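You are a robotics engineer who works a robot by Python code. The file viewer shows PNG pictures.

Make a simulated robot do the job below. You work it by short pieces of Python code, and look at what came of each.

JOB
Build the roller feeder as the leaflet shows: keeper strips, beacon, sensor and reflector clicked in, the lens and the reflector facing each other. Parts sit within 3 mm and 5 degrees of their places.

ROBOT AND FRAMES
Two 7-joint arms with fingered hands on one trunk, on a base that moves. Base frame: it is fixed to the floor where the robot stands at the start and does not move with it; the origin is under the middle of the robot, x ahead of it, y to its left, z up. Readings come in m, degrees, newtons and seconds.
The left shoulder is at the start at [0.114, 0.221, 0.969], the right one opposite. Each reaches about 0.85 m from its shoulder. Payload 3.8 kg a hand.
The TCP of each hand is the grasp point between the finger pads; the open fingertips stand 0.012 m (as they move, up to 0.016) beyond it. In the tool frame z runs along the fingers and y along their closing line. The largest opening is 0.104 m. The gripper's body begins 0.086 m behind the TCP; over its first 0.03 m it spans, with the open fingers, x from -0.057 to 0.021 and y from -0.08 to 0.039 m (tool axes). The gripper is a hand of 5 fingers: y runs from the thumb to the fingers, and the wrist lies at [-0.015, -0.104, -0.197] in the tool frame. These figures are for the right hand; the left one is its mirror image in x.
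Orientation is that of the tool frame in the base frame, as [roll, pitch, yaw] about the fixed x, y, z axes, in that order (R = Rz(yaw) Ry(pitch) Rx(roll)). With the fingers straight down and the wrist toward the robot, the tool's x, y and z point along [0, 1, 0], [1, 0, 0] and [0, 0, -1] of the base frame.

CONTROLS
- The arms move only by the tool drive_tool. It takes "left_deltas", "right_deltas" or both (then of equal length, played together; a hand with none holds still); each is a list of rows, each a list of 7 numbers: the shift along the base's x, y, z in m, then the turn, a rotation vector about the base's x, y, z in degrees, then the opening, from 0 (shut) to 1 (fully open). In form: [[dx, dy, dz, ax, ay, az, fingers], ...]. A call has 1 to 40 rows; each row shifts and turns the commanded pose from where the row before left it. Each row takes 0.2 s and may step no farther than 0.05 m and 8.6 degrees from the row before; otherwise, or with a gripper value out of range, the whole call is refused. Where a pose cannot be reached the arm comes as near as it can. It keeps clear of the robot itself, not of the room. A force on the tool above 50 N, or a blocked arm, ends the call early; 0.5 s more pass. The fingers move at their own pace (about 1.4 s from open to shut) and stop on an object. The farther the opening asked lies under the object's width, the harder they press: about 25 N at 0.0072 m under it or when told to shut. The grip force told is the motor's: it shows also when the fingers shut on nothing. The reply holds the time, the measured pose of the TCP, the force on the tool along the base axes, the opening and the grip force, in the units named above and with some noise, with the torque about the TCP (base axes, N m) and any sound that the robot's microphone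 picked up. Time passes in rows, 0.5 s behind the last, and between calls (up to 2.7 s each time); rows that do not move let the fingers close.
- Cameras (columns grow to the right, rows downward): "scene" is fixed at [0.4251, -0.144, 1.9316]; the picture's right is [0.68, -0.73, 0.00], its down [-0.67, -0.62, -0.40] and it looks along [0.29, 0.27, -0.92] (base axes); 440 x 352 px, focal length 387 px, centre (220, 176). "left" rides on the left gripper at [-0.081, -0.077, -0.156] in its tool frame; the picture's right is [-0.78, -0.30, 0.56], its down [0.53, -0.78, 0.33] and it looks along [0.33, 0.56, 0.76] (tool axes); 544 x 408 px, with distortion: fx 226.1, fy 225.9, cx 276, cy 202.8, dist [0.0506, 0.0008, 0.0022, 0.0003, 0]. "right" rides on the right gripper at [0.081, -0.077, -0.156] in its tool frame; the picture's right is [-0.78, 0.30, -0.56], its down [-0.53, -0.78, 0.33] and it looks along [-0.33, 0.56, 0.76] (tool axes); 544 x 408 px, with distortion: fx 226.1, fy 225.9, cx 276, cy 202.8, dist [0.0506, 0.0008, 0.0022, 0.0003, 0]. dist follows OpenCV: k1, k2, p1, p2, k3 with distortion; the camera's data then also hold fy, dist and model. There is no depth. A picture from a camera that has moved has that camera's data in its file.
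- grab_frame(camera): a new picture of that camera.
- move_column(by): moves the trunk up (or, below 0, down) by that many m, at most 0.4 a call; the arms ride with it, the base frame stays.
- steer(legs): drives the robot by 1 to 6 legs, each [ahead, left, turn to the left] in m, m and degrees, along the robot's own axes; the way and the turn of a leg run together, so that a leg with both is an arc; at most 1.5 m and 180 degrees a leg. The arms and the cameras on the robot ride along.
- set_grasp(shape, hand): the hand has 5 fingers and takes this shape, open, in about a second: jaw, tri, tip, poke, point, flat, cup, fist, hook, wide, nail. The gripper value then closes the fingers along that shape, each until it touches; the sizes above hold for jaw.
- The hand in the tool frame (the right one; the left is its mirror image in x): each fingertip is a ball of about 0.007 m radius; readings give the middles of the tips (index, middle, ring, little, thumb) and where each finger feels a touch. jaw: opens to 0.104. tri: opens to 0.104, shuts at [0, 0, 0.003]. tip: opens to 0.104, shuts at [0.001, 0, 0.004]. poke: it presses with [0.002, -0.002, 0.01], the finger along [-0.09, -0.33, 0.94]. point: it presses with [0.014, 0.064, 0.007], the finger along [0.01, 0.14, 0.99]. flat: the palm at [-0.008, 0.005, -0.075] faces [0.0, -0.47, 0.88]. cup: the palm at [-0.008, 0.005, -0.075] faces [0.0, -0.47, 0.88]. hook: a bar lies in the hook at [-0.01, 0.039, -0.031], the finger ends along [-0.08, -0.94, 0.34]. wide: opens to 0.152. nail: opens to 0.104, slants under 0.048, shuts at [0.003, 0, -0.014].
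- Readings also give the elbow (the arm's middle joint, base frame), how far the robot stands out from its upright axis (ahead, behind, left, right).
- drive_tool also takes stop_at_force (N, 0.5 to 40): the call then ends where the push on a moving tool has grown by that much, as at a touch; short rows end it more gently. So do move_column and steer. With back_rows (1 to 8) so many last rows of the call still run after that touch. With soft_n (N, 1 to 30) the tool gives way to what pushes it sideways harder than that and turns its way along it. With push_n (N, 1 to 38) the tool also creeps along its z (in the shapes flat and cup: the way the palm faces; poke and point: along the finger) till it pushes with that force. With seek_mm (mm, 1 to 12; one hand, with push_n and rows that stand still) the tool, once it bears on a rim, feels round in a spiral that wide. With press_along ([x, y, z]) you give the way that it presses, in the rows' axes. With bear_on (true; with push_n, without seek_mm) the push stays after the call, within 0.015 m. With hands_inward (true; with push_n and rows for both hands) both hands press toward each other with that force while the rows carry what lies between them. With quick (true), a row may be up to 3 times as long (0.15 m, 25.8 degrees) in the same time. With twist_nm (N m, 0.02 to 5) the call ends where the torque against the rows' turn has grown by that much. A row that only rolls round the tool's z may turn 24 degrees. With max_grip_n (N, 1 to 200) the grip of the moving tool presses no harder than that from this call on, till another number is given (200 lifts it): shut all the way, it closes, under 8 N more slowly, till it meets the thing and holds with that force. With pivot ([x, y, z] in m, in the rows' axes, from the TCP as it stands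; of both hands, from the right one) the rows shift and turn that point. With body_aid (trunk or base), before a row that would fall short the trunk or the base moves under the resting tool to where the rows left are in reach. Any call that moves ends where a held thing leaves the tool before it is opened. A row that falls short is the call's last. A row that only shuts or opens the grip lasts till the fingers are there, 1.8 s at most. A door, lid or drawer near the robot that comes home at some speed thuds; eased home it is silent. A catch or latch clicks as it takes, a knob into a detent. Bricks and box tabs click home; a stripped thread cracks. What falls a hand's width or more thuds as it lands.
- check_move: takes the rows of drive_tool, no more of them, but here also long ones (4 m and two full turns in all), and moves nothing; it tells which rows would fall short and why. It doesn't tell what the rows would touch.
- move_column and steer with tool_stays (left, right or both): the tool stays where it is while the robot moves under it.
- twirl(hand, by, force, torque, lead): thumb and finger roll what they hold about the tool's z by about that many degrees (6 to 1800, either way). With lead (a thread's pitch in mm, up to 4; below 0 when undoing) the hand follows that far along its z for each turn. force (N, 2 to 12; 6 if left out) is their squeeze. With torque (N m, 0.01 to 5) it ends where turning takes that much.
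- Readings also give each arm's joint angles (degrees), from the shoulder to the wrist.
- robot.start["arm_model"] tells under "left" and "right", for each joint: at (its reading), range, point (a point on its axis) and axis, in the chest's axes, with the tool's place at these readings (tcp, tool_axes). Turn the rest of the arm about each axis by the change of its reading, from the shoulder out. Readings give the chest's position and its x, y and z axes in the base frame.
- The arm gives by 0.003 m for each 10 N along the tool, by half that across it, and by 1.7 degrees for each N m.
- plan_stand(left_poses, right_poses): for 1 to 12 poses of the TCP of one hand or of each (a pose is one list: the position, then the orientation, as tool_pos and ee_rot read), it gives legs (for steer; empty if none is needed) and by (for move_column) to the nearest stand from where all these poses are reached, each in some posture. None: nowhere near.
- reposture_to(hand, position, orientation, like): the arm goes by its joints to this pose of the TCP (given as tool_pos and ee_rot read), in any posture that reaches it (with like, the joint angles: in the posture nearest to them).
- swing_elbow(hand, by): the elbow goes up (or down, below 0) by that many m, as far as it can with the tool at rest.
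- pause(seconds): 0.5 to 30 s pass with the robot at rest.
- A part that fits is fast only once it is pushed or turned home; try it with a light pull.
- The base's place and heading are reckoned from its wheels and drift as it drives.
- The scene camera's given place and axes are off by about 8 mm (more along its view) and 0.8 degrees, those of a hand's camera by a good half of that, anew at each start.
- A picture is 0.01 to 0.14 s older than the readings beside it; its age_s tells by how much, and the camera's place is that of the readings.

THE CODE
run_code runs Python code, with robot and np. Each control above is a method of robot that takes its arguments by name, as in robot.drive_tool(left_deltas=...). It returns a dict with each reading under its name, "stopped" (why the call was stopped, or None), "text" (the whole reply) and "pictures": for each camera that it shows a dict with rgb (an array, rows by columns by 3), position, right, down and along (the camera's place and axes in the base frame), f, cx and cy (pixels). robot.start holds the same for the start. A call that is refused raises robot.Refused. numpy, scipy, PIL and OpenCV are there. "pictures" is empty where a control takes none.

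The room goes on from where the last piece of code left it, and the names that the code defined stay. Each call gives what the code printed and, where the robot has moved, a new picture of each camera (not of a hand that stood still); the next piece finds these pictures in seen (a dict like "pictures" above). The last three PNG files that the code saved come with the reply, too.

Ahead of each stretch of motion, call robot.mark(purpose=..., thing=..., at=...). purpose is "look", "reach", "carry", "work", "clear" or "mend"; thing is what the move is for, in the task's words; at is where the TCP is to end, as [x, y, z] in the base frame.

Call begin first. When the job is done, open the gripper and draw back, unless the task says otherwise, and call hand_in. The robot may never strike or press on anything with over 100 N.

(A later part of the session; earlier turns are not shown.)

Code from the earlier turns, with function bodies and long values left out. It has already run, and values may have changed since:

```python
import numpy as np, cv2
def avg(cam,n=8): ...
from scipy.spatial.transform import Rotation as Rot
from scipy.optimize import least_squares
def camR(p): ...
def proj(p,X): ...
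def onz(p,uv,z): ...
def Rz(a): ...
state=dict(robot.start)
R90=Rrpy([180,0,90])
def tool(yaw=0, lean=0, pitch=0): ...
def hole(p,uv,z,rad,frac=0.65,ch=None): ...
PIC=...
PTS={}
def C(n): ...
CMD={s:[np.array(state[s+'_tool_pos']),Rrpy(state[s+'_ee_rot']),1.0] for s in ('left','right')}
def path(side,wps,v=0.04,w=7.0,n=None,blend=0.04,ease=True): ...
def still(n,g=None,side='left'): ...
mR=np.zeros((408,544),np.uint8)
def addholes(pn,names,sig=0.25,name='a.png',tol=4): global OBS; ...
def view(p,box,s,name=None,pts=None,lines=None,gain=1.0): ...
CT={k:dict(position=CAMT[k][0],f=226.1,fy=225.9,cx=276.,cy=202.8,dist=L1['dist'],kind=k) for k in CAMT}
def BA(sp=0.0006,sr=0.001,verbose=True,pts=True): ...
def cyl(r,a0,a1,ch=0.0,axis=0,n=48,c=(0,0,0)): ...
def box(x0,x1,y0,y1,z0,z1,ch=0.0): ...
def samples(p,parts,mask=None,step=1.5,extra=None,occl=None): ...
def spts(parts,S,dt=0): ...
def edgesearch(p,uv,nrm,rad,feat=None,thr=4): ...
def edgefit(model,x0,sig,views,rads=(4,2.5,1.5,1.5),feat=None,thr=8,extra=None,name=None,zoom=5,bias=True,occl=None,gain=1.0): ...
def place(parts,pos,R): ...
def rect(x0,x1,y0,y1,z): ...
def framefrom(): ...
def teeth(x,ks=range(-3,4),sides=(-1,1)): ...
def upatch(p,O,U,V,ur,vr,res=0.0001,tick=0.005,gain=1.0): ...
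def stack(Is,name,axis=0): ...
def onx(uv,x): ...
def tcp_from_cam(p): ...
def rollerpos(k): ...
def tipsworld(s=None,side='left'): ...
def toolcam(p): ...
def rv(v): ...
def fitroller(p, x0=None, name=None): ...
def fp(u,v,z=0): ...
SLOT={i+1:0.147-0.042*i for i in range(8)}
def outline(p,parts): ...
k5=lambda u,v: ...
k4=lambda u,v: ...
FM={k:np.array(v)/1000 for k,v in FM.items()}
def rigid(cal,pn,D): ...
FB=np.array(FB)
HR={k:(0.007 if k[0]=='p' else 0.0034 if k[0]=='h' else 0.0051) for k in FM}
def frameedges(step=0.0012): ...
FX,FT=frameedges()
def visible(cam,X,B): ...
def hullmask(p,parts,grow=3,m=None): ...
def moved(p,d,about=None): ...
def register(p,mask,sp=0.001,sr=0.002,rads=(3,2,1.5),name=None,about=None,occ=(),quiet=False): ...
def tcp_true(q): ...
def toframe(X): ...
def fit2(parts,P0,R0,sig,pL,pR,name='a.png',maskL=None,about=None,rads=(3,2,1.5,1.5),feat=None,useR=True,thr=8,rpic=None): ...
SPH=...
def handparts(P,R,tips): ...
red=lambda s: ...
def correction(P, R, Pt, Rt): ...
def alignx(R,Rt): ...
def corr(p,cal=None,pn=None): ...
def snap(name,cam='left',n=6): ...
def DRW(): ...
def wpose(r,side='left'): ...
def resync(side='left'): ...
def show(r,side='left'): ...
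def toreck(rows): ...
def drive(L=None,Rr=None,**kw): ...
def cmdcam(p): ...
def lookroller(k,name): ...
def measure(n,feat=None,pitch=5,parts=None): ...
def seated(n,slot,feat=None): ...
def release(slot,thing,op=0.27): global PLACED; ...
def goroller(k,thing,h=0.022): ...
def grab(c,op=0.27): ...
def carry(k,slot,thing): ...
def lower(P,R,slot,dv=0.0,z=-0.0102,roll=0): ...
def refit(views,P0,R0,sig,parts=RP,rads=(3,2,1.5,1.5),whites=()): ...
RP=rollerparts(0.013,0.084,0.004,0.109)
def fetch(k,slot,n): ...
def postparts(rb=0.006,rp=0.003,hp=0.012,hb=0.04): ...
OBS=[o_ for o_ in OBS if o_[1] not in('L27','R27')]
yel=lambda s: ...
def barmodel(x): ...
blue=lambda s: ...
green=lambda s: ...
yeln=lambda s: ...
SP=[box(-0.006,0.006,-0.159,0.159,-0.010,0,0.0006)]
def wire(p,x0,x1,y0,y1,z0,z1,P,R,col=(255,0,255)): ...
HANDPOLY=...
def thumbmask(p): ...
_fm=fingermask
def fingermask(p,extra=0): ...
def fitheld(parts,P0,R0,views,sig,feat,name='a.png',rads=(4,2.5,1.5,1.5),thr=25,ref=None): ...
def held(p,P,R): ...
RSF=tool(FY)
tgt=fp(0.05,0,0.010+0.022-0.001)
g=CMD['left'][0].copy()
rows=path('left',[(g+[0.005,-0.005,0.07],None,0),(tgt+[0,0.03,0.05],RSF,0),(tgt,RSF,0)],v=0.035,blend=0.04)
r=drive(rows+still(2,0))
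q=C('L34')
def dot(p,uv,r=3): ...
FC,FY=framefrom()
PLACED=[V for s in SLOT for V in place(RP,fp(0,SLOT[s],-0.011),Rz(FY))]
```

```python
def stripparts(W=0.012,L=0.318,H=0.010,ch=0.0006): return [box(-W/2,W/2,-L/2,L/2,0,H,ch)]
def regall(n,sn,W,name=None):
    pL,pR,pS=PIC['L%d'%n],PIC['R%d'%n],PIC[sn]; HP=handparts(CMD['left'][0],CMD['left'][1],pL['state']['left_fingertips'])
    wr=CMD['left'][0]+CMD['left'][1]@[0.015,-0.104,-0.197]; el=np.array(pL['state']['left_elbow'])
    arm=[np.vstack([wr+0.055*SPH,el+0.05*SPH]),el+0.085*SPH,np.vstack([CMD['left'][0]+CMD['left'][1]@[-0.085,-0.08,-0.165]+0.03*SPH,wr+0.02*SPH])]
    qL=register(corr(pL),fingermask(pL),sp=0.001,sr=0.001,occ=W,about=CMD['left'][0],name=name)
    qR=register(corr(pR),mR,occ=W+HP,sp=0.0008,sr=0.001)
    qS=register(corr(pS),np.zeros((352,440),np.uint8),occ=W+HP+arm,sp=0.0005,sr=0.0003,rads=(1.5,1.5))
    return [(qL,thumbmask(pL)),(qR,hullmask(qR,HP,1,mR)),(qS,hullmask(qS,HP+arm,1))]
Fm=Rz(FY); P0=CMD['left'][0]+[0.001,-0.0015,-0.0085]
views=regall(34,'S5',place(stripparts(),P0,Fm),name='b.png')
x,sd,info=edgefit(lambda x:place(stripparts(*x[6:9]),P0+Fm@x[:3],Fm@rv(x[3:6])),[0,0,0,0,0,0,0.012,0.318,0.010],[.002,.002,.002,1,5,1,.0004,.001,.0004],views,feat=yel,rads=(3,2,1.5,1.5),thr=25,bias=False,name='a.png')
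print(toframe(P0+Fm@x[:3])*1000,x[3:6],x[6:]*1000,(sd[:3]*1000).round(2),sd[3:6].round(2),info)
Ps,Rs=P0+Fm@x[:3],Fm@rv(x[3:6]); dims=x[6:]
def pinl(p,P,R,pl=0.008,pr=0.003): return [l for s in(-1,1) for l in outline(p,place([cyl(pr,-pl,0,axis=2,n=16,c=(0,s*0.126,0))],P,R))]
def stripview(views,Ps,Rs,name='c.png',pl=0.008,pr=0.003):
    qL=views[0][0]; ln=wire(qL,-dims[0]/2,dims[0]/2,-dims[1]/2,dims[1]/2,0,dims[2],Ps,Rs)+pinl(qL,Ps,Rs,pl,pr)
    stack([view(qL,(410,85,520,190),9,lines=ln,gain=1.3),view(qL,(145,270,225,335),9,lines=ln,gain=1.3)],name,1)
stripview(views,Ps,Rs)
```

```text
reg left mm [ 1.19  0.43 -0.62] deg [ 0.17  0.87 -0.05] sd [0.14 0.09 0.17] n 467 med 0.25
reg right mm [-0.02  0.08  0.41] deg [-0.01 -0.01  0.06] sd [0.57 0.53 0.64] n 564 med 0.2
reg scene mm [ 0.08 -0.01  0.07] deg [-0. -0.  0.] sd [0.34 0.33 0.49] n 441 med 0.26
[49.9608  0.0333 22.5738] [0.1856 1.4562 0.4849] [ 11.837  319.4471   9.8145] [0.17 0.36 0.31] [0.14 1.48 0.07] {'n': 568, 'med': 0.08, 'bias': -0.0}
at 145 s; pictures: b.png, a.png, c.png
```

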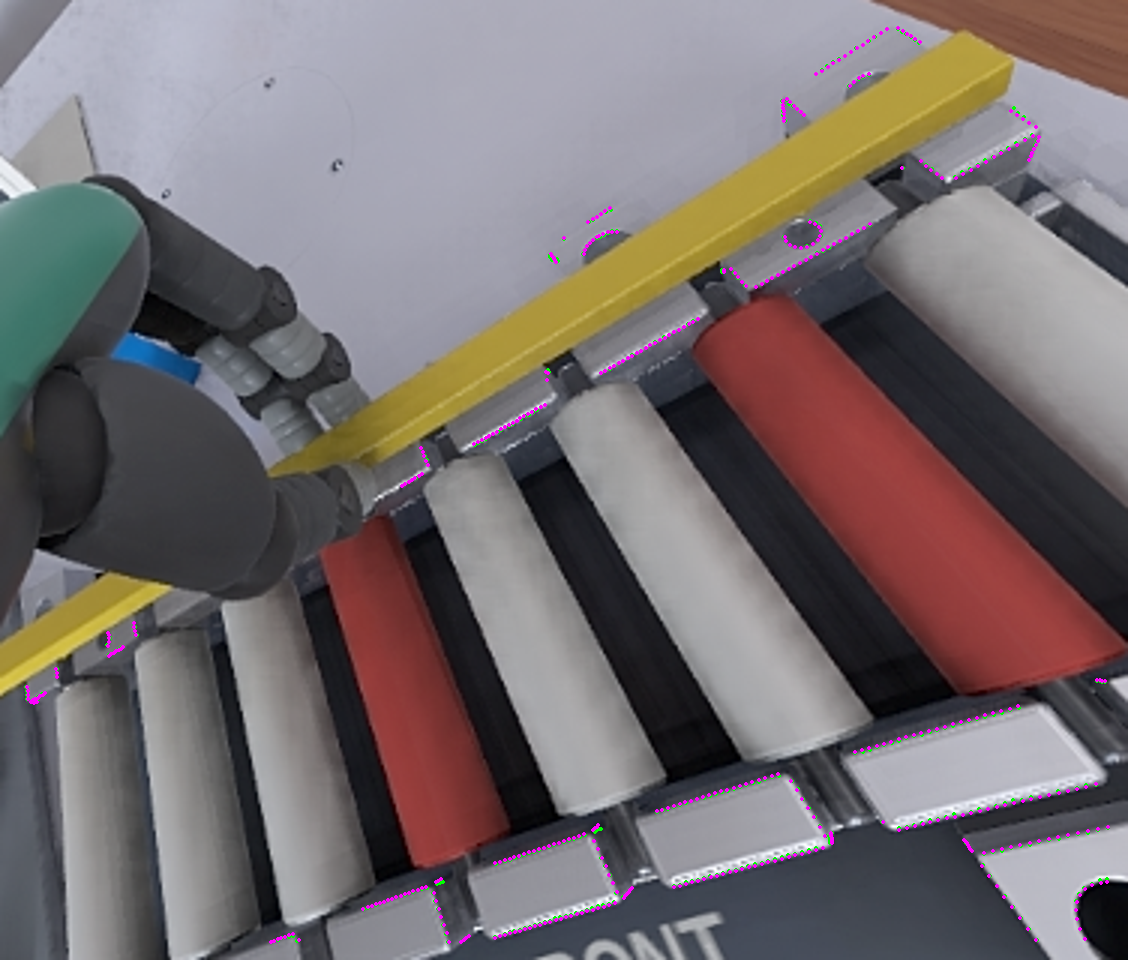

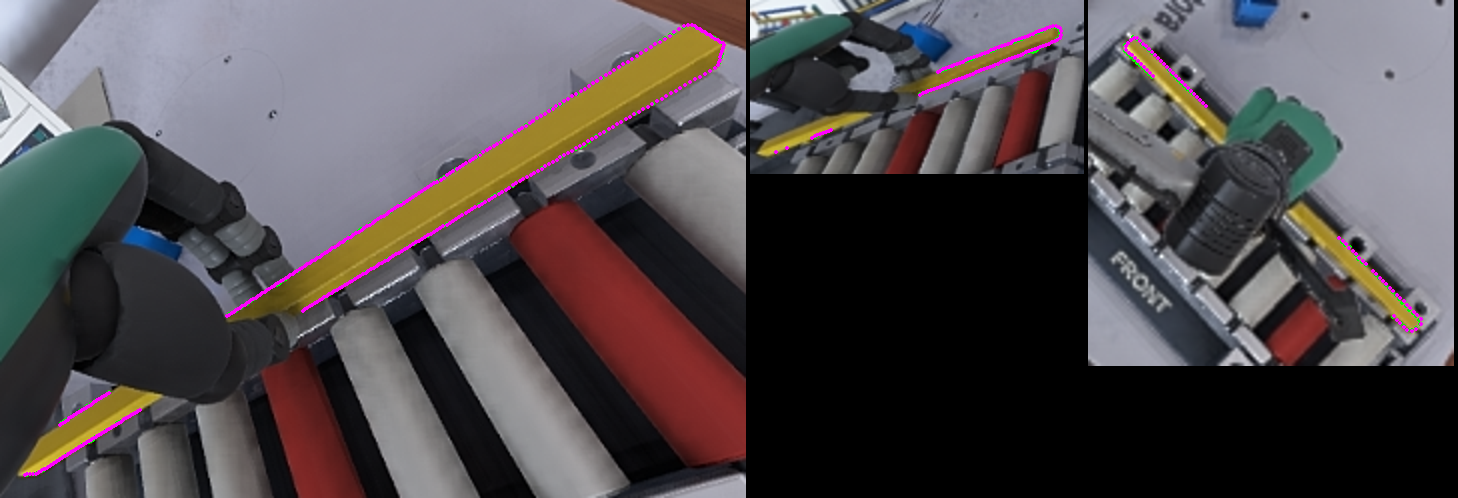

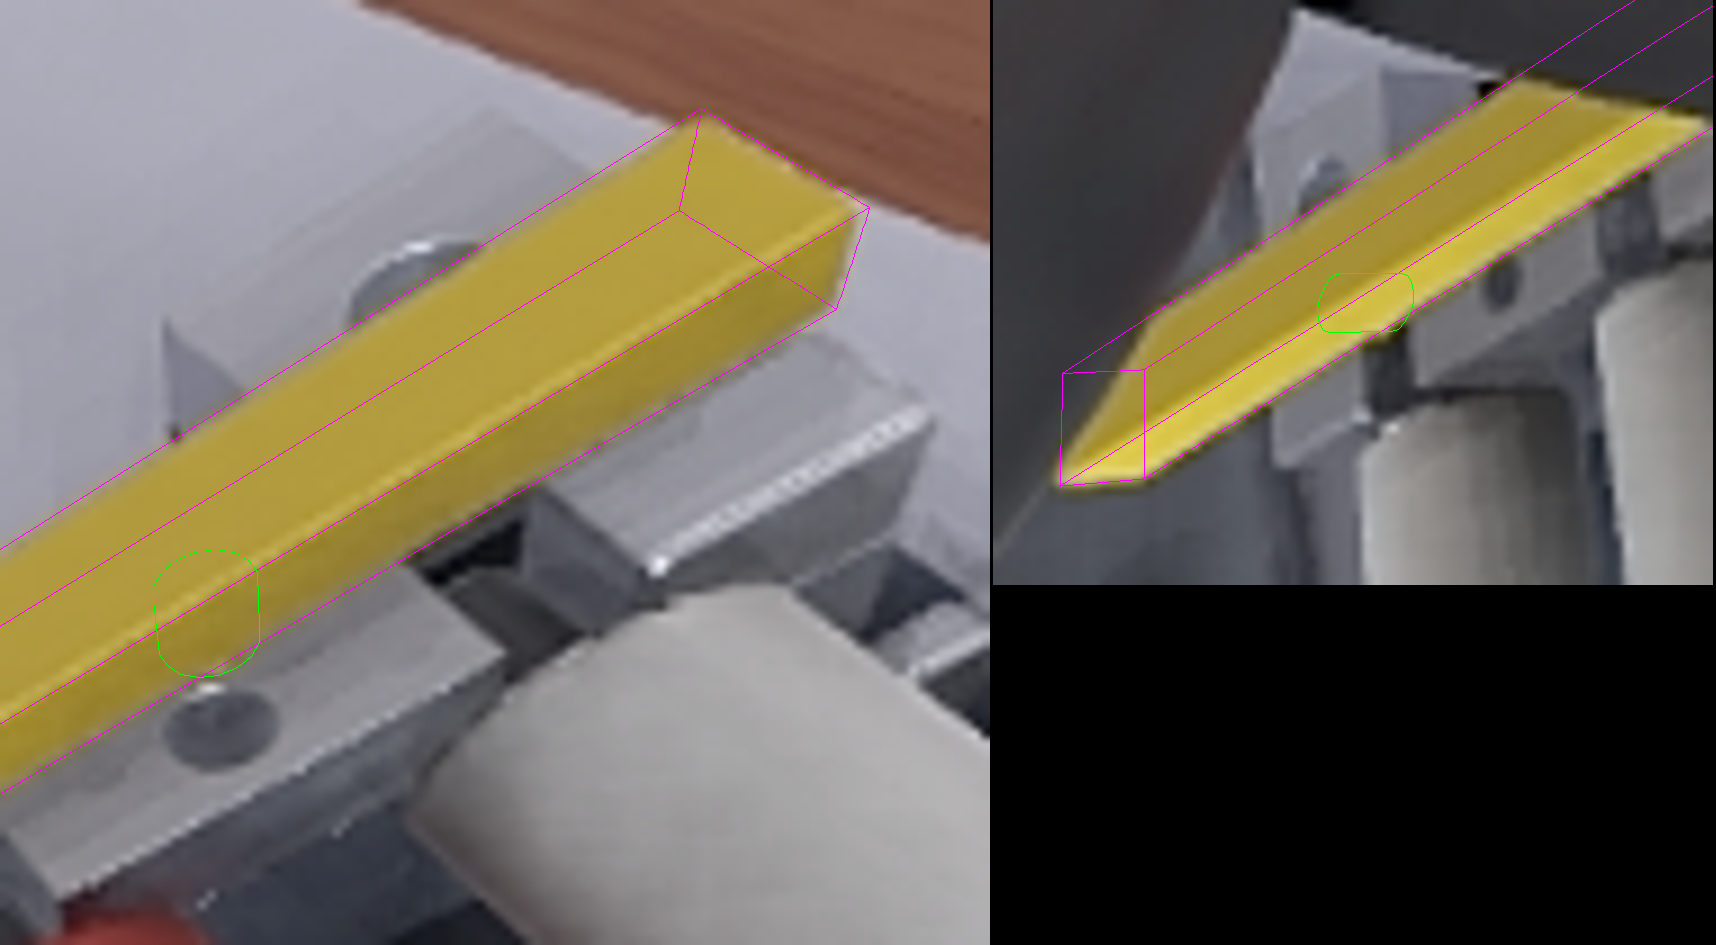

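```python
import inspect
def rob(r): return np.sign(r)*np.sqrt(np.log1p(r*r))
def edgefit(model,x0,sig,views,rads=(4,2.5,1.5,1.5),feat=None,thr=8,extra=None,name=None,zoom=5,bias=True,occl=None,gain=1.0,xinit=None,wts=None,more=None):
    x0=np.array(x0,float); sig=np.array(sig,float); x=np.r_[x0 if xinit is None else xinit,0.0]
    for rad in rads:
        data=[]
        for iv,(p,mask) in enumerate(views):
            parts=model(x[:-1]); S=samples(p,parts,mask,extra=extra,occl=occl)
            if len(S)==0: continue
            uv=proj(p,spts(parts,S)); tg=proj(p,spts(parts,S,1e-4))-uv; tg/=np.linalg.norm(tg,axis=1,keepdims=True)+1e-12; nrm=np.c_[tg[:,1],-tg[:,0]]
            d,ok,gm=edgesearch(p,uv,nrm,rad,feat,thr)
            if ok.any(): data.append((p,S[ok],(uv+d[:,None]*nrm)[ok],nrm[ok],np.clip(gm[ok]/40,0.3,1)*(wts[iv] if wts else 1)))
        sc=max(0.4,rad/4)
        def raw_(y):
            parts=model(y[:-1]); return [(((proj(p,spts(parts,S))-m)*n).sum(1)+y[-1],w) for p,S,m,n,w in data]
        def res(y): return np.concatenate([w*rob(r/sc)*sc/0.6 for r,w in raw_(y)]+[(y[:-1]-x0)/sig,[y[-1]/(0.1 if bias else 1e-4)]]+([more(y[:-1])] if more else []))
        s=least_squares(res,x,x_scale=np.r_[sig,0.1]); x=s.x
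    sd=np.sqrt(np.diag(np.linalg.pinv(s.jac.T@s.jac)))
    if name:
        ims=[]; parts=model(x[:-1])
        for p,S,m,n,w in data:
            uv=proj(p,spts(parts,S)); lo=uv.min(0)-12; hi=uv.max(0)+12; z=int(max(2,min(zoom,1500/len(data)/(hi[0]-lo[0]),1000/(hi[1]-lo[1]))))
            ims.append(np.array(view(p,(*lo,*hi),z,pts=[(m,(0,255,0)),(uv,(255,0,255))],gain=gain)))
        stack(ims,name,1)
    rr=raw_(x)
    return x[:-1],sd[:-1],dict(n=[len(r) for r,w in rr],med=[round(float(np.median(np.abs(r))),2) for r,w in rr],bias=round(float(x[-1]),2))
NH=sum(len(np.arange(0,2*np.pi,0.0012/HR[k])) for k in FM); FW=np.r_[np.full(len(FX)-NH,0.5),np.full(NH,1.2)]
def register(p,mask,sp=0.001,sr=0.002,rads=(3,2,1.5),name=None,about=None,occ=(),quiet=False):
    F=Rz(FY); X=FX@F.T+FC; T=FT@F.T; d=np.zeros(6); sig=np.r_[np.broadcast_to(sp,3),np.broadcast_to(sr,3)]; H,W=p['rgb'].shape[:2]
    for rad in rads:
        q=moved(p,d,about); mk=hullmask(q,PLACED+list(occ),2,mask); uv=proj(q,X); nu=(X-q['position'])@camR(q).T
        ok=visible(F.T@(q['position']-FC),FX,FB)&(nu[:,2]>0.03)&(np.hypot(nu[:,0],nu[:,1])<1.6*nu[:,2])&(uv[:,0]>5)&(uv[:,0]<W-6)&(uv[:,1]>5)&(uv[:,1]<H-6)
        ok[ok]&=mk[uv[ok,1].round().astype(int),uv[ok,0].round().astype(int)]==0
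        Xs=X[ok];u=uv[ok]; tg=proj(q,Xs+1e-4*T[ok])-u; ln=np.linalg.norm(tg,axis=1); tg/=ln[:,None]; n=np.c_[tg[:,1],-tg[:,0]]
        e,g,gm=edgesearch(q,u,n,rad,thr=12); Xs=Xs[g]; m=(u+e[:,None]*n)[g]; n=n[g]
        pxmm=ln[g]*10; s0=np.hypot(0.3,0.25*pxmm); w=np.clip(gm[g]/50,0.2,1)*np.sqrt(np.clip(ln[g]*12/3,0.05,1))*FW[ok][g]
        s=least_squares(lambda y:np.r_[w*rob(((proj(moved(p,y,about),Xs)-m)*n).sum(1)/s0/max(1,rad/1.5))*0.8,y/sig],d,x_scale=0.001); d=s.x
    q=moved(p,d,about); uv=proj(q,Xs); r=((uv-m)*n).sum(1); sd=np.sqrt(np.diag(np.linalg.inv(s.jac.T@s.jac)))
    if not quiet: print('reg',p['kind'],'mm',(d[:3]*1000).round(2),'deg',np.degrees(d[3:]).round(2),'sd',(sd[:3]*1000).round(2),'n',len(r),'med',np.median(np.abs(r)).round(2))
    if name:
        lo=uv.min(0)-8;hi=uv.max(0)+8; view(q,(*lo,*hi),int(max(2,min(6,1200/(hi-lo).max()))),name,pts=[(m,(0,255,0)),(uv,(255,0,255))],gain=1.3)
    q['d']=d; return q
def handparts(P,R,tips):
    b=lambda c,r:np.array(c)+r*SPH; out=[]
    for t in np.array(tips):
        if t[2]<-0.035: out.append(np.vstack([b(t,0.008),b([t[0],0.025,-0.035],0.009),b([t[0],0.03,-0.07],0.009)])); continue
        if t[1]<0:
            d=[t[0],t[1]-0.012,t[2]-0.018]; pp=[t[0]+0.002,t[1]-0.024,-0.045]
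            out+=[np.vstack([b(t,0.008),b(d,0.009)]),np.vstack([b(d,0.009),b(pp,0.011)]),np.vstack([b(pp,0.014),b([0.005,-0.04,-0.1],0.026)])]; continue
        d=[t[0],t[1]+0.013,t[2]-0.012]; pp=[t[0],max(0.034,t[1]+0.015),-0.032]
        out+=[np.vstack([b(t,0.0065),b(d,0.008)]),np.vstack([b(d,0.008),b(pp,0.009)]),np.vstack([b(pp,0.009),b([t[0],0.03,-0.075],0.011)])]
    out.append(box(-0.022,0.058,-0.03,0.04,-0.12,-0.065)); out.append(box(-0.022,0.058,-0.08,0.01,-0.15,-0.1)); out.append(box(-0.04,0.06,-0.15,-0.03,-0.26,-0.14)); out.append(b([-0.085,-0.08,-0.165],0.03))
    return place(out,P,R)
def fitstrip(views,P0,name='a.png',sig=(.002,.002,.002,1,3,1),R0=None):
    R0=Fm if R0 is None else R0
    x,sd,info=edgefit(lambda x:place(stripparts(0.012,0.319,0.010,0.0007),P0+Fm@x[:3],R0@rv(x[3:6])),np.zeros(6),sig,views,feat=yel,rads=(3,2,1.5,1.5),thr=25,bias=True,name=name,wts=[1,1.3,1.3][:len(views)])
    P,R=P0+Fm@x[:3],R0@rv(x[3:6])
    print('strip',(toframe(P)*1000).round(2),'rot',Rot.from_matrix(Fm.T@R).as_rotvec(degrees=True).round(2),'sd',(sd[:3]*1000).round(2),sd[3:6].round(2),info)
    print('  pin tips L',(toframe(P+R@[0,0.126,-0.009])*1000).round(2),'R',(toframe(P+R@[0,-0.126,-0.009])*1000).round(2))
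    return P,R
Fm=Rz(FY); dims=[0.012,0.319,0.01]
views=regall(34,'S5',place(stripparts(),Ps,Rs))
for k in('hBR','hBL'):
    q=views[0][0]; X=FC+Fm@FM[k]; u,d,_=hole(q,proj(q,X)[0],X[2],0.0025); print(k,(toframe(onz(q,[u],X[2])[0])-FM[k])*1000)
Ps,Rs=fitstrip(views,Ps); stripview(views,Ps,Rs,pl=0.009)
```

```text
reg left mm [ 0.45  0.61 -0.19] deg [ 0.01  0.03 -0.03] sd [0.08 0.11 0.19] n 463 med 0.32
reg right mm [-0.01  0.24  0.33] deg [ 0.   -0.01  0.04] sd [0.47 0.47 0.55] n 568 med 0.2
reg scene mm [0.23 0.06 0.1 ] deg [ 0.   -0.01 -0.  ] sd [0.34 0.34 0.48] n 454 med 0.24
hBR [ 0.3382 -0.0144  0.    ]
hBL [0.0673 0.253  0.    ]
strip [49.22 -0.19 23.17] rot [0.26 0.45 0.58] sd [0.12 0.16 0.16] [0.09 1.11 0.05] {'n': [391, 139, 73], 'med': [0.06, 0.11, 0.21], 'bias': -0.06}
  pin tips L [ 47.87 125.85  14.75] R [  50.42 -126.14   13.59]
at 145 s; pictures: a.png, c.png
```

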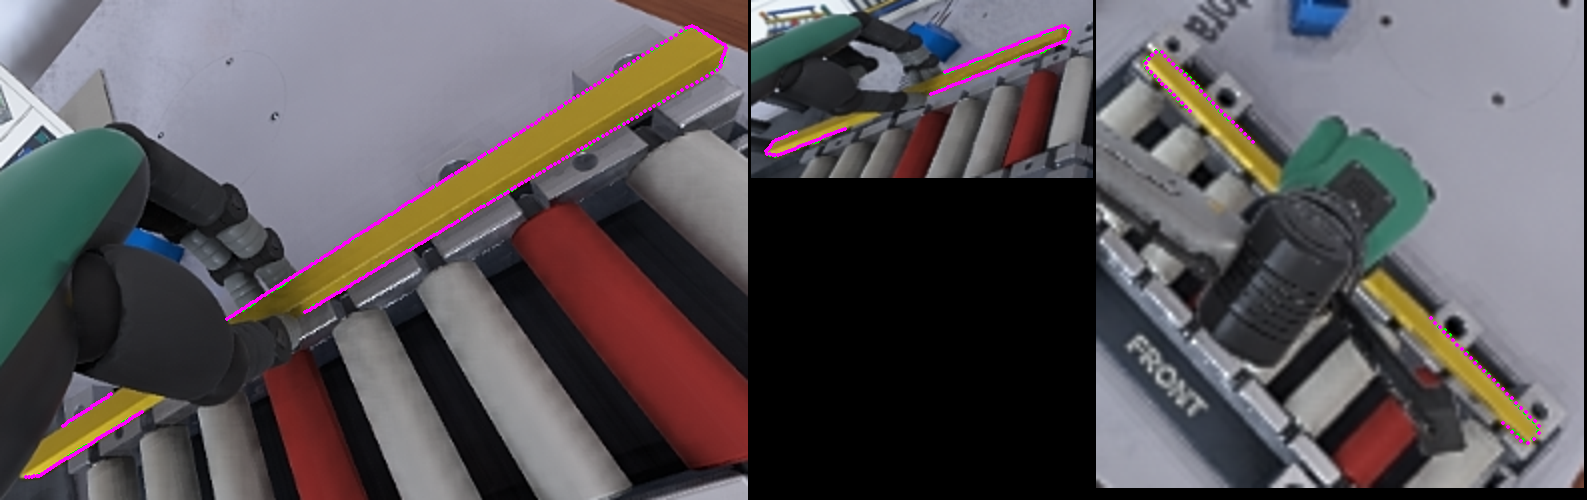

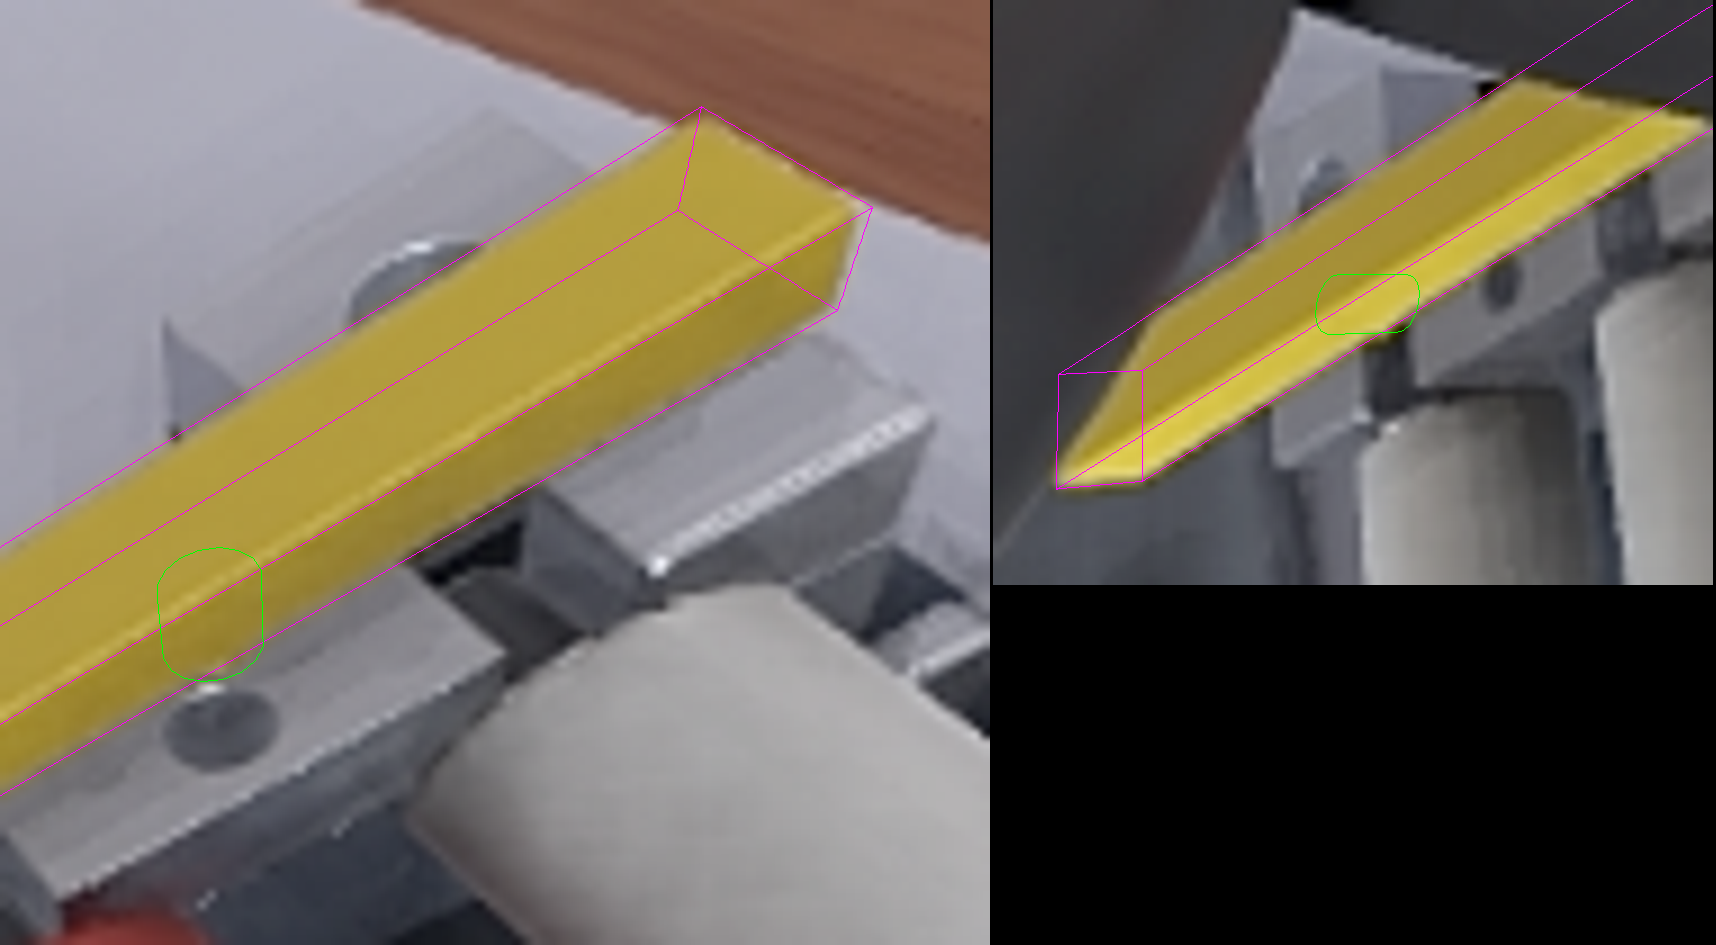

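```python
def noroll(R,Rt):
    # turn only so that the long (y) axes agree
    a=R[:,1];b=Rt[:,1]; c=np.cross(a,b); return cv2.Rodrigues(c/np.linalg.norm(c)*np.arcsin(np.linalg.norm(c)))[0]@R
robot.mark(purpose='carry',thing='keeper strip',at=(fp(0.05,0,0.009)).tolist())
a,Ra=correction(Ps,Rs,fp(0.0498,0,0.0125),noroll(Rs,Fm))
r=drive(path('left',[(a,Ra)],v=0.004)+still(1))
def look3(n,parts,P,R,name=None):
    snap('L%d'%n,n=8); snap('R%d'%n,'right',16); PIC['S_%d'%n]=dict(avg('scene',4),kind='scene',stand=1)
    return regall(n,'S_%d'%n,place(parts,P,R),name)
views=look3(35,stripparts(),fp(0.05,0,0.0125),Fm); Ps,Rs=fitstrip(views,fp(0.05,0,0.0125)); stripview(views,Ps,Rs,pl=0.009)
```

```text
t 146.2 stop None pos [ 0.7273 -0.2051  0.9508] err mm [ 0.1 -1.7  0.2] [0.1 0.1 0.3] F [-0.2, -0.5, 0.1] T [0.02, -0.02, 0.01] w 0.0067 gf 15.1 q [90, 33, -87, 98, 48, -83, 81] elb z 1.1487 base [0.1577, -0.0815, -20.0]
   {'left_touch': [[-0.007, 0.0055, 0.0043], [0.0094, 0.0068, 0.0038], None, None, [-0.0002, -0.0065, 0.003]]}
reg left mm [-0.57 -0.68  0.26] deg [ 0.03  0.03 -0.02] sd [0.08 0.12 0.22] n 427 med 0.48
reg right mm [0.06 0.21 0.31] deg [ 0.01 -0.01  0.03] sd [0.47 0.48 0.56] n 426 med 0.18
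reg scene mm [0.23 0.03 0.09] deg [ 0.   -0.01 -0.  ] sd [0.33 0.32 0.48] n 519 med 0.24
strip [48.87  0.57 12.23] rot [0.07 0.3  0.02] sd [0.12 0.16 0.18] [0.09 1.12 0.05] {'n': [389, 131, 71], 'med': [0.06, 0.06, 0.28], 'bias': -0.07}
  pin tips L [ 48.78 126.58   3.39] R [  48.87 -125.42    3.07]
at 146 s; pictures: scene, left, a.png, c.png
```

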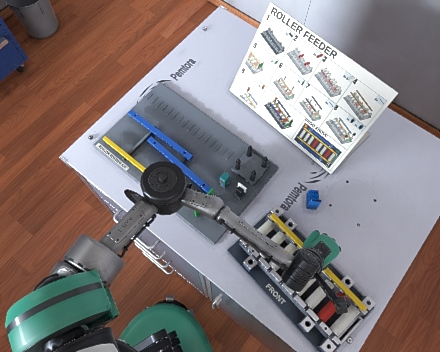

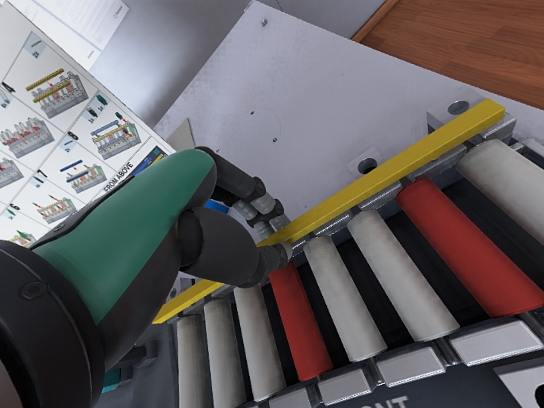

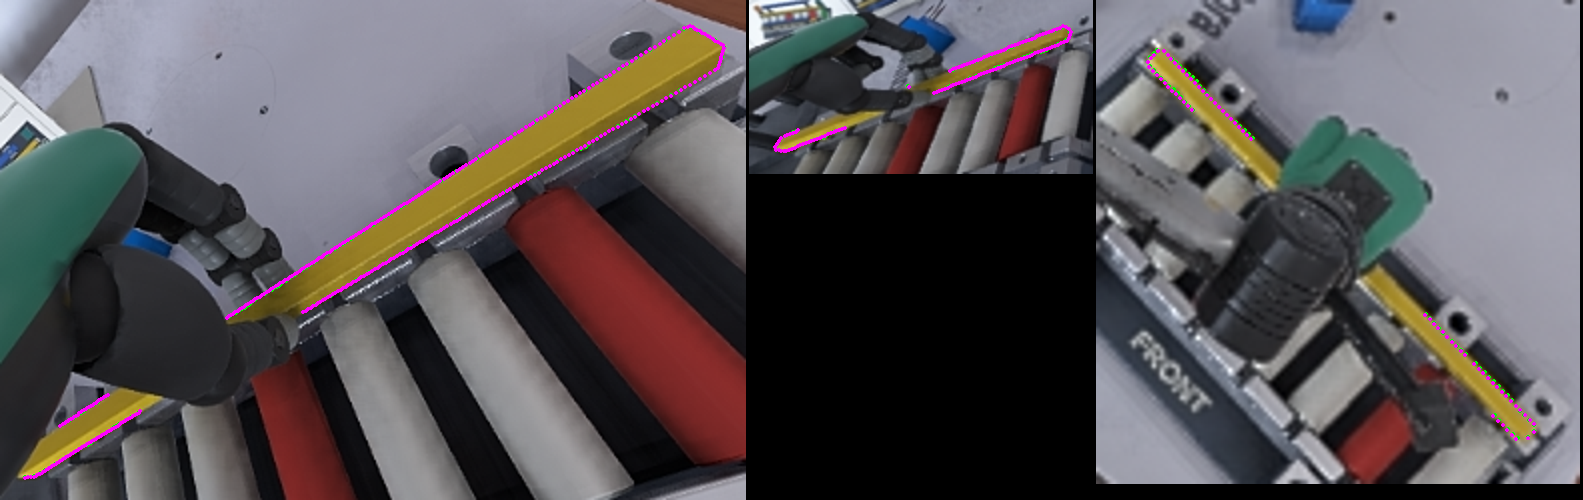

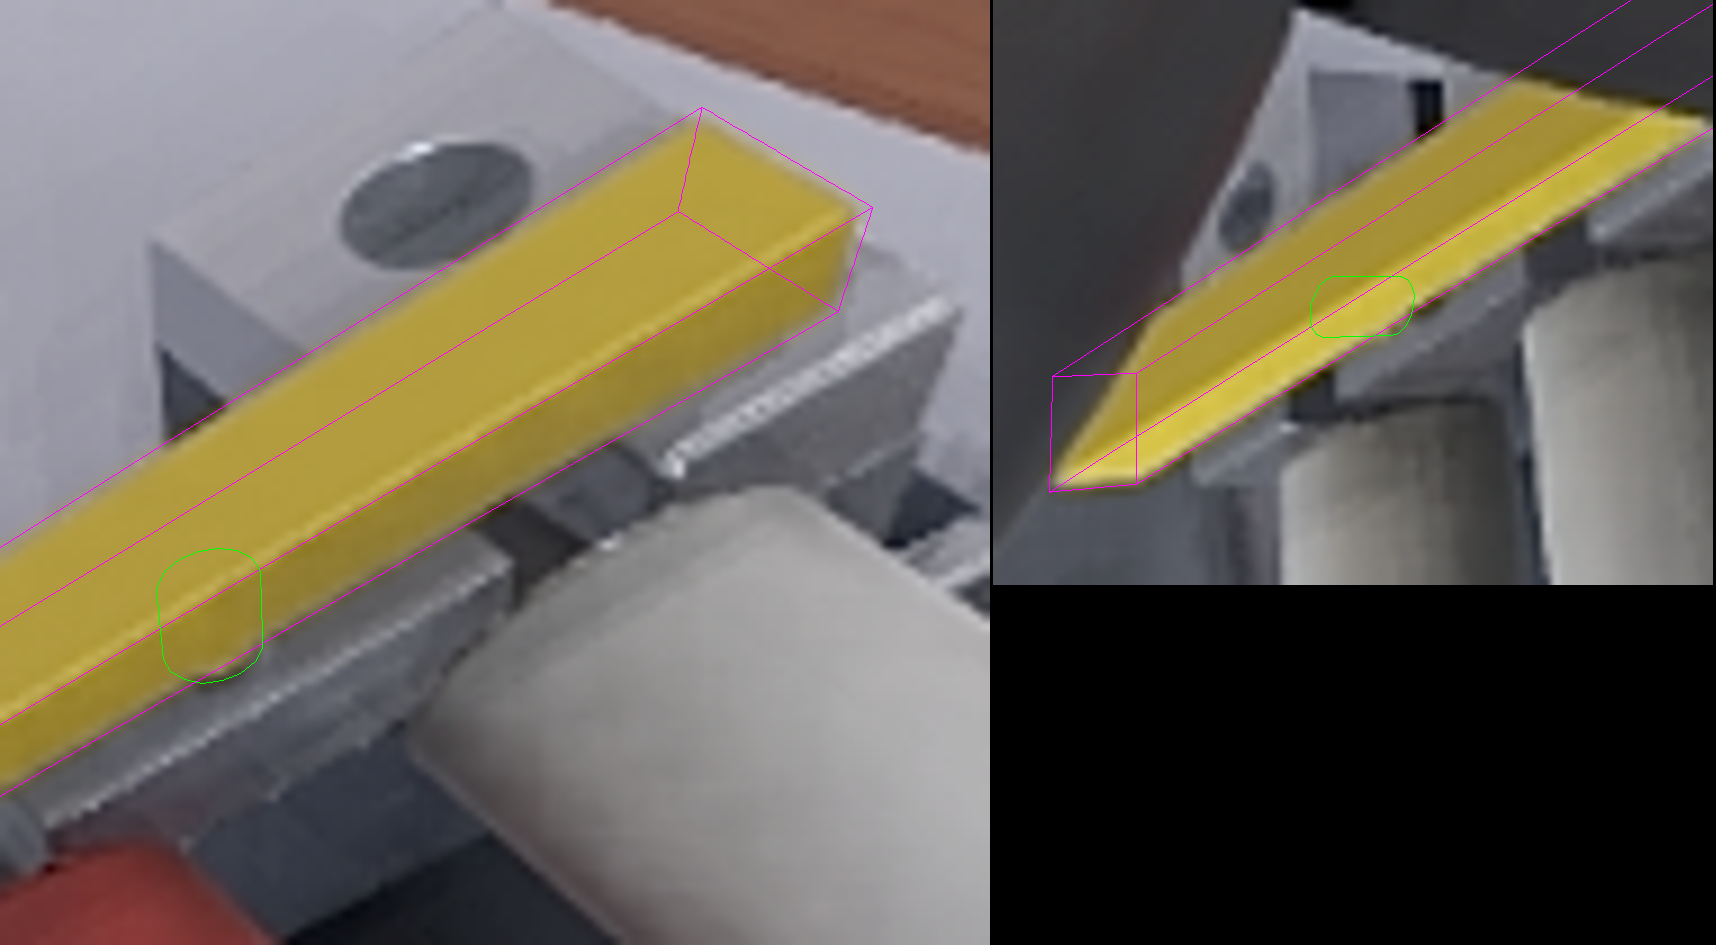

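```python
q=views[0][0]
for k in('sen','bea'):
    X=FC+Fm@FM[k]; u,d,_=hole(q,proj(q,X)[0],X[2],0.004); print(k,(toframe(onz(q,[u],X[2])[0])-FM[k])*1000,d)
c0=CMD['left'][0].copy(); d=Fm@[0.0009,-0.0002,0]
r=drive(path('left',[(c0+d+[0,0,-0.001],None),(c0+d+[0,0,-0.0095],None)],v=0.0015,blend=0.0005,ease=False),stop_at_force=5)
print(r['text'][:400])
views=look3(36,stripparts(),fp(0.05,0,0.006),Fm); h0=toframe(wpose(state)[0])[2]-0.0085; Ps,Rs=fitstrip(views,fp(0.05,0,h0)); stripview(views,Ps,Rs,pl=0.009)
```

```text
sen [-0.3059 -0.1273 -0.    ] 0.011177220769467434
bea [-0.577  -0.9641 -0.    ] 0.010621159242923317
t 148.4 stop None pos [ 0.7287 -0.2056  0.9415] err mm [ 0.7 -1.9  0.4] [-0.1  0.   0.2] F [0.4, -2.6, 0.1] T [-0.04, 0.0, 0.0] w 0.0066 gf 14.9 q [89, 33, -87, 97, 47, -82, 81] elb z 1.1435 base [0.1577, -0.0815, -20.1]
   {'left_touch': [[-0.008, 0.0064, 0.0037], [0.009, 0.006, 0.0033], None, None, [0.0003, -0.0061, 0.0035]]}
clock: 148.4
left_tool_pos: [0.7292, -0.2047, 0.9415]
left_ee_rot: [-180.0, 0.4, 84.1]
left_wrist_force: [0.4, -2.6, 0.1]
left_wrist_torque: [-0.04, 0.0, 0.0]
left_width: 0.0066
left_grasp_force: 14.9
left_shape: tri
left_fingertips: [[-0.0085, 0.0101, 0.004], [0.0088, 0.0095, 0.0038], [0.0252, -0.0041, -0.066], [0.0372, -0.006, -0.0713], [-0.0001, -0.0105, 0.0031]]
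left_touch: [[-0.008, 0.0064, 0
reg left mm [-0.3   1.24 -0.73] deg [ 0.01  0.01 -0.03] sd [0.08 0.11 0.22] n 402 med 0.42
reg right mm [0.   0.25 0.39] deg [ 0.01 -0.02  0.04] sd [0.47 0.47 0.55] n 427 med 0.17
reg scene mm [0.13 0.05 0.06] deg [ 0. -0. -0.] sd [0.33 0.32 0.47] n 549 med 0.24
strip [50.    0.24  3.3 ] rot [-0.06 -0.21  0.17] sd [0.13 0.17 0.18] [0.09 1.16 0.05] {'n': [392, 127, 73], 'med': [0.06, 0.09, 0.28], 'bias': -0.09}
  pin tips L [ 49.66 126.23  -5.83] R [  50.41 -125.77   -5.57]
at 148 s; pictures: scene, left, a.png, c.png
```

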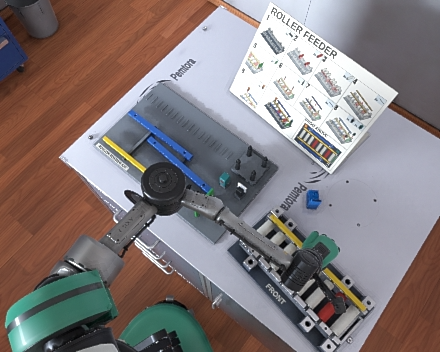

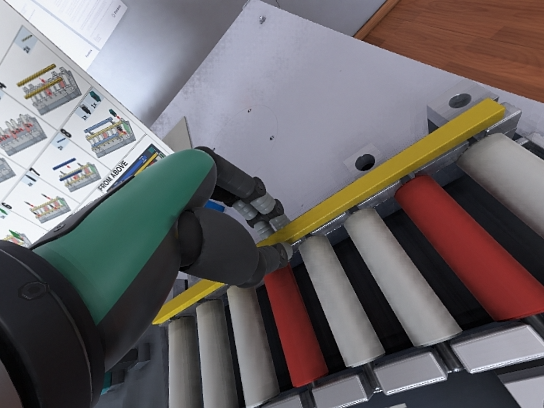

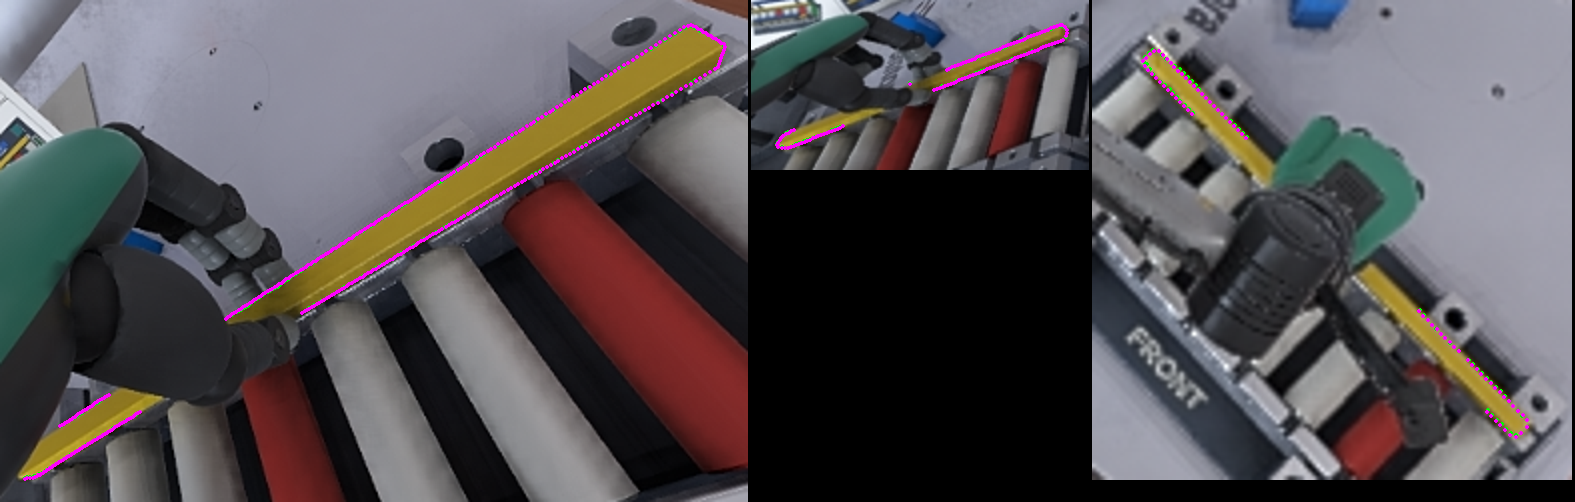

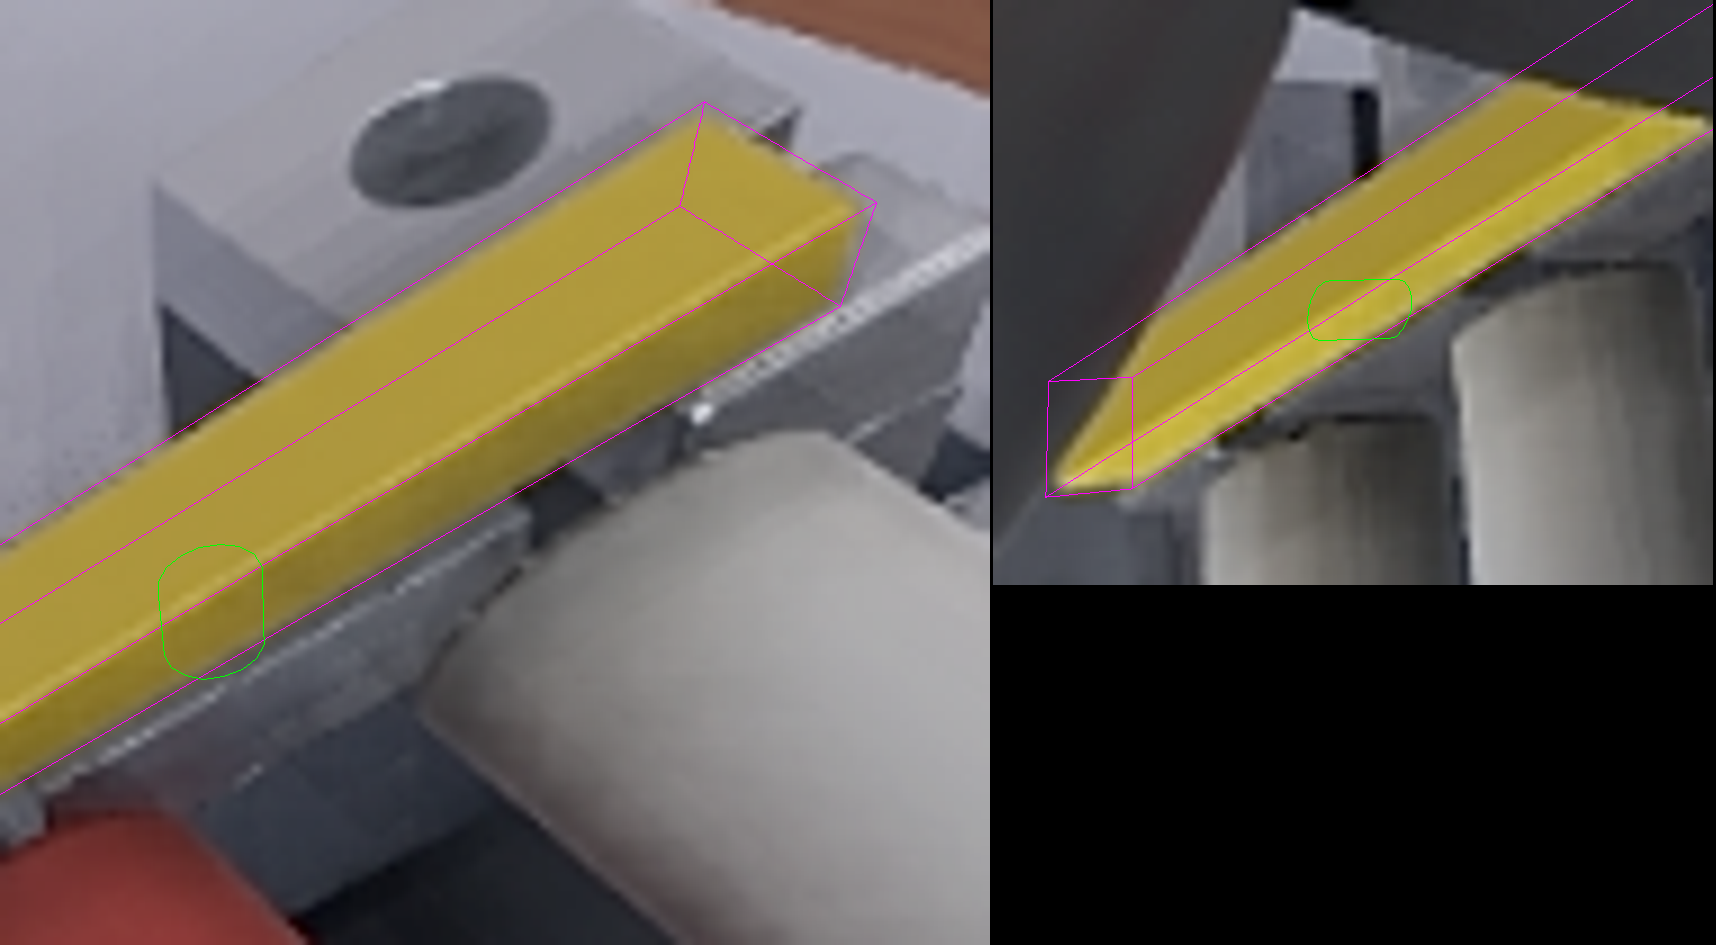

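```python
robot.mark(purpose='work',thing='keeper strip',at=(fp(0.05,0,0.0085)).tolist())
c0=CMD['left'][0].copy()
r=drive(path('left',[(c0+[0,-0.0003,-0.009],None)],v=0.0012,ease=False),stop_at_force=18,max_grip_n=25)
print(r['text'][-600:] if 'sound' not in r['text'] else [l for l in r['text'].split('\n') if 'sound' in l])
views=look3(37,stripparts(),fp(0.05,0,0.001),Fm); Ps,Rs=fitstrip(views,fp(0.05,0,0.001)); stripview(views,Ps,Rs,pl=0.009)
```

```text
t 150.3 stop None pos [ 0.7268 -0.2043  0.9391] err mm [-1.2 -0.3  7. ] [-0.4 -0.4  0.1] F [0.1, -1.8, 8.7] T [-0.03, -0.03, 0.0] w 0.0046 gf 25.1 q [88, 33, -87, 97, 46, -82, 82] elb z 1.1423 base [0.1576, -0.0815, -20.0]
   {'left_touch': [[-0.0083, 0.0054, 0.0042], [0.0077, 0.0059, 0.0025], None, None, [-0.0014, -0.0058, 0.0035]], 'heard': 'snap'}
fingertips: [[0.0058, 0.0582, 0.0028], [-0.0115, 0.0588, 0.0046], [-0.0273, 0.0586, -0.0001], [-0.0427, 0.0563, -0.0191], [-0.0004, -0.0589, 0.0026]]
right_joint angles: [101.7, 95.4, -91.9, 100.8, -48.0, 40.3, -159.1]
right_elbow: [0.0277, -0.5809, 1.1737]
left joints allow a turn about the tool's z of: [140.0, -100.0]
trunk travel left (down, up): [-0.252, 0.204]
robot x, y, heading: [0.1576, -0.0815, -20.0]
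stands out: [0.623, 0.357, 0.42, 0.576]
chest position: [0.1607, -0.0834, 1.1812]
chest axes: [[0.9338, -0.3407, -0.1093], [0.3428, 0.9394, 0.0004], [0.1026, -0.0379, 0.994]]
heard: snap
reg left mm [-0.88 -0.67 -1.84] deg [ 0.02  0.02 -0.05] sd [0.08 0.11 0.2 ] n 358 med 0.43
reg right mm [-0.5  -0.37 -0.23] deg [0.   0.03 0.01] sd [0.47 0.47 0.55] n 437 med 0.16
reg scene mm [0.1  0.06 0.04] deg [ 0. -0.  0.] sd [0.33 0.32 0.47] n 564 med 0.25
strip [50.04 -0.05  0.56] rot [-0.07 -0.74  0.02] sd [0.14 0.18 0.23] [0.11 1.19 0.06] {'n': [390, 117, 77], 'med': [0.07, 0.09, 0.25], 'bias': -0.12}
  pin tips L [ 50.12 125.94  -8.6 ] R [  50.21 -126.06   -8.28]
at 150 s; pictures: scene, left, a.png, c.png
```

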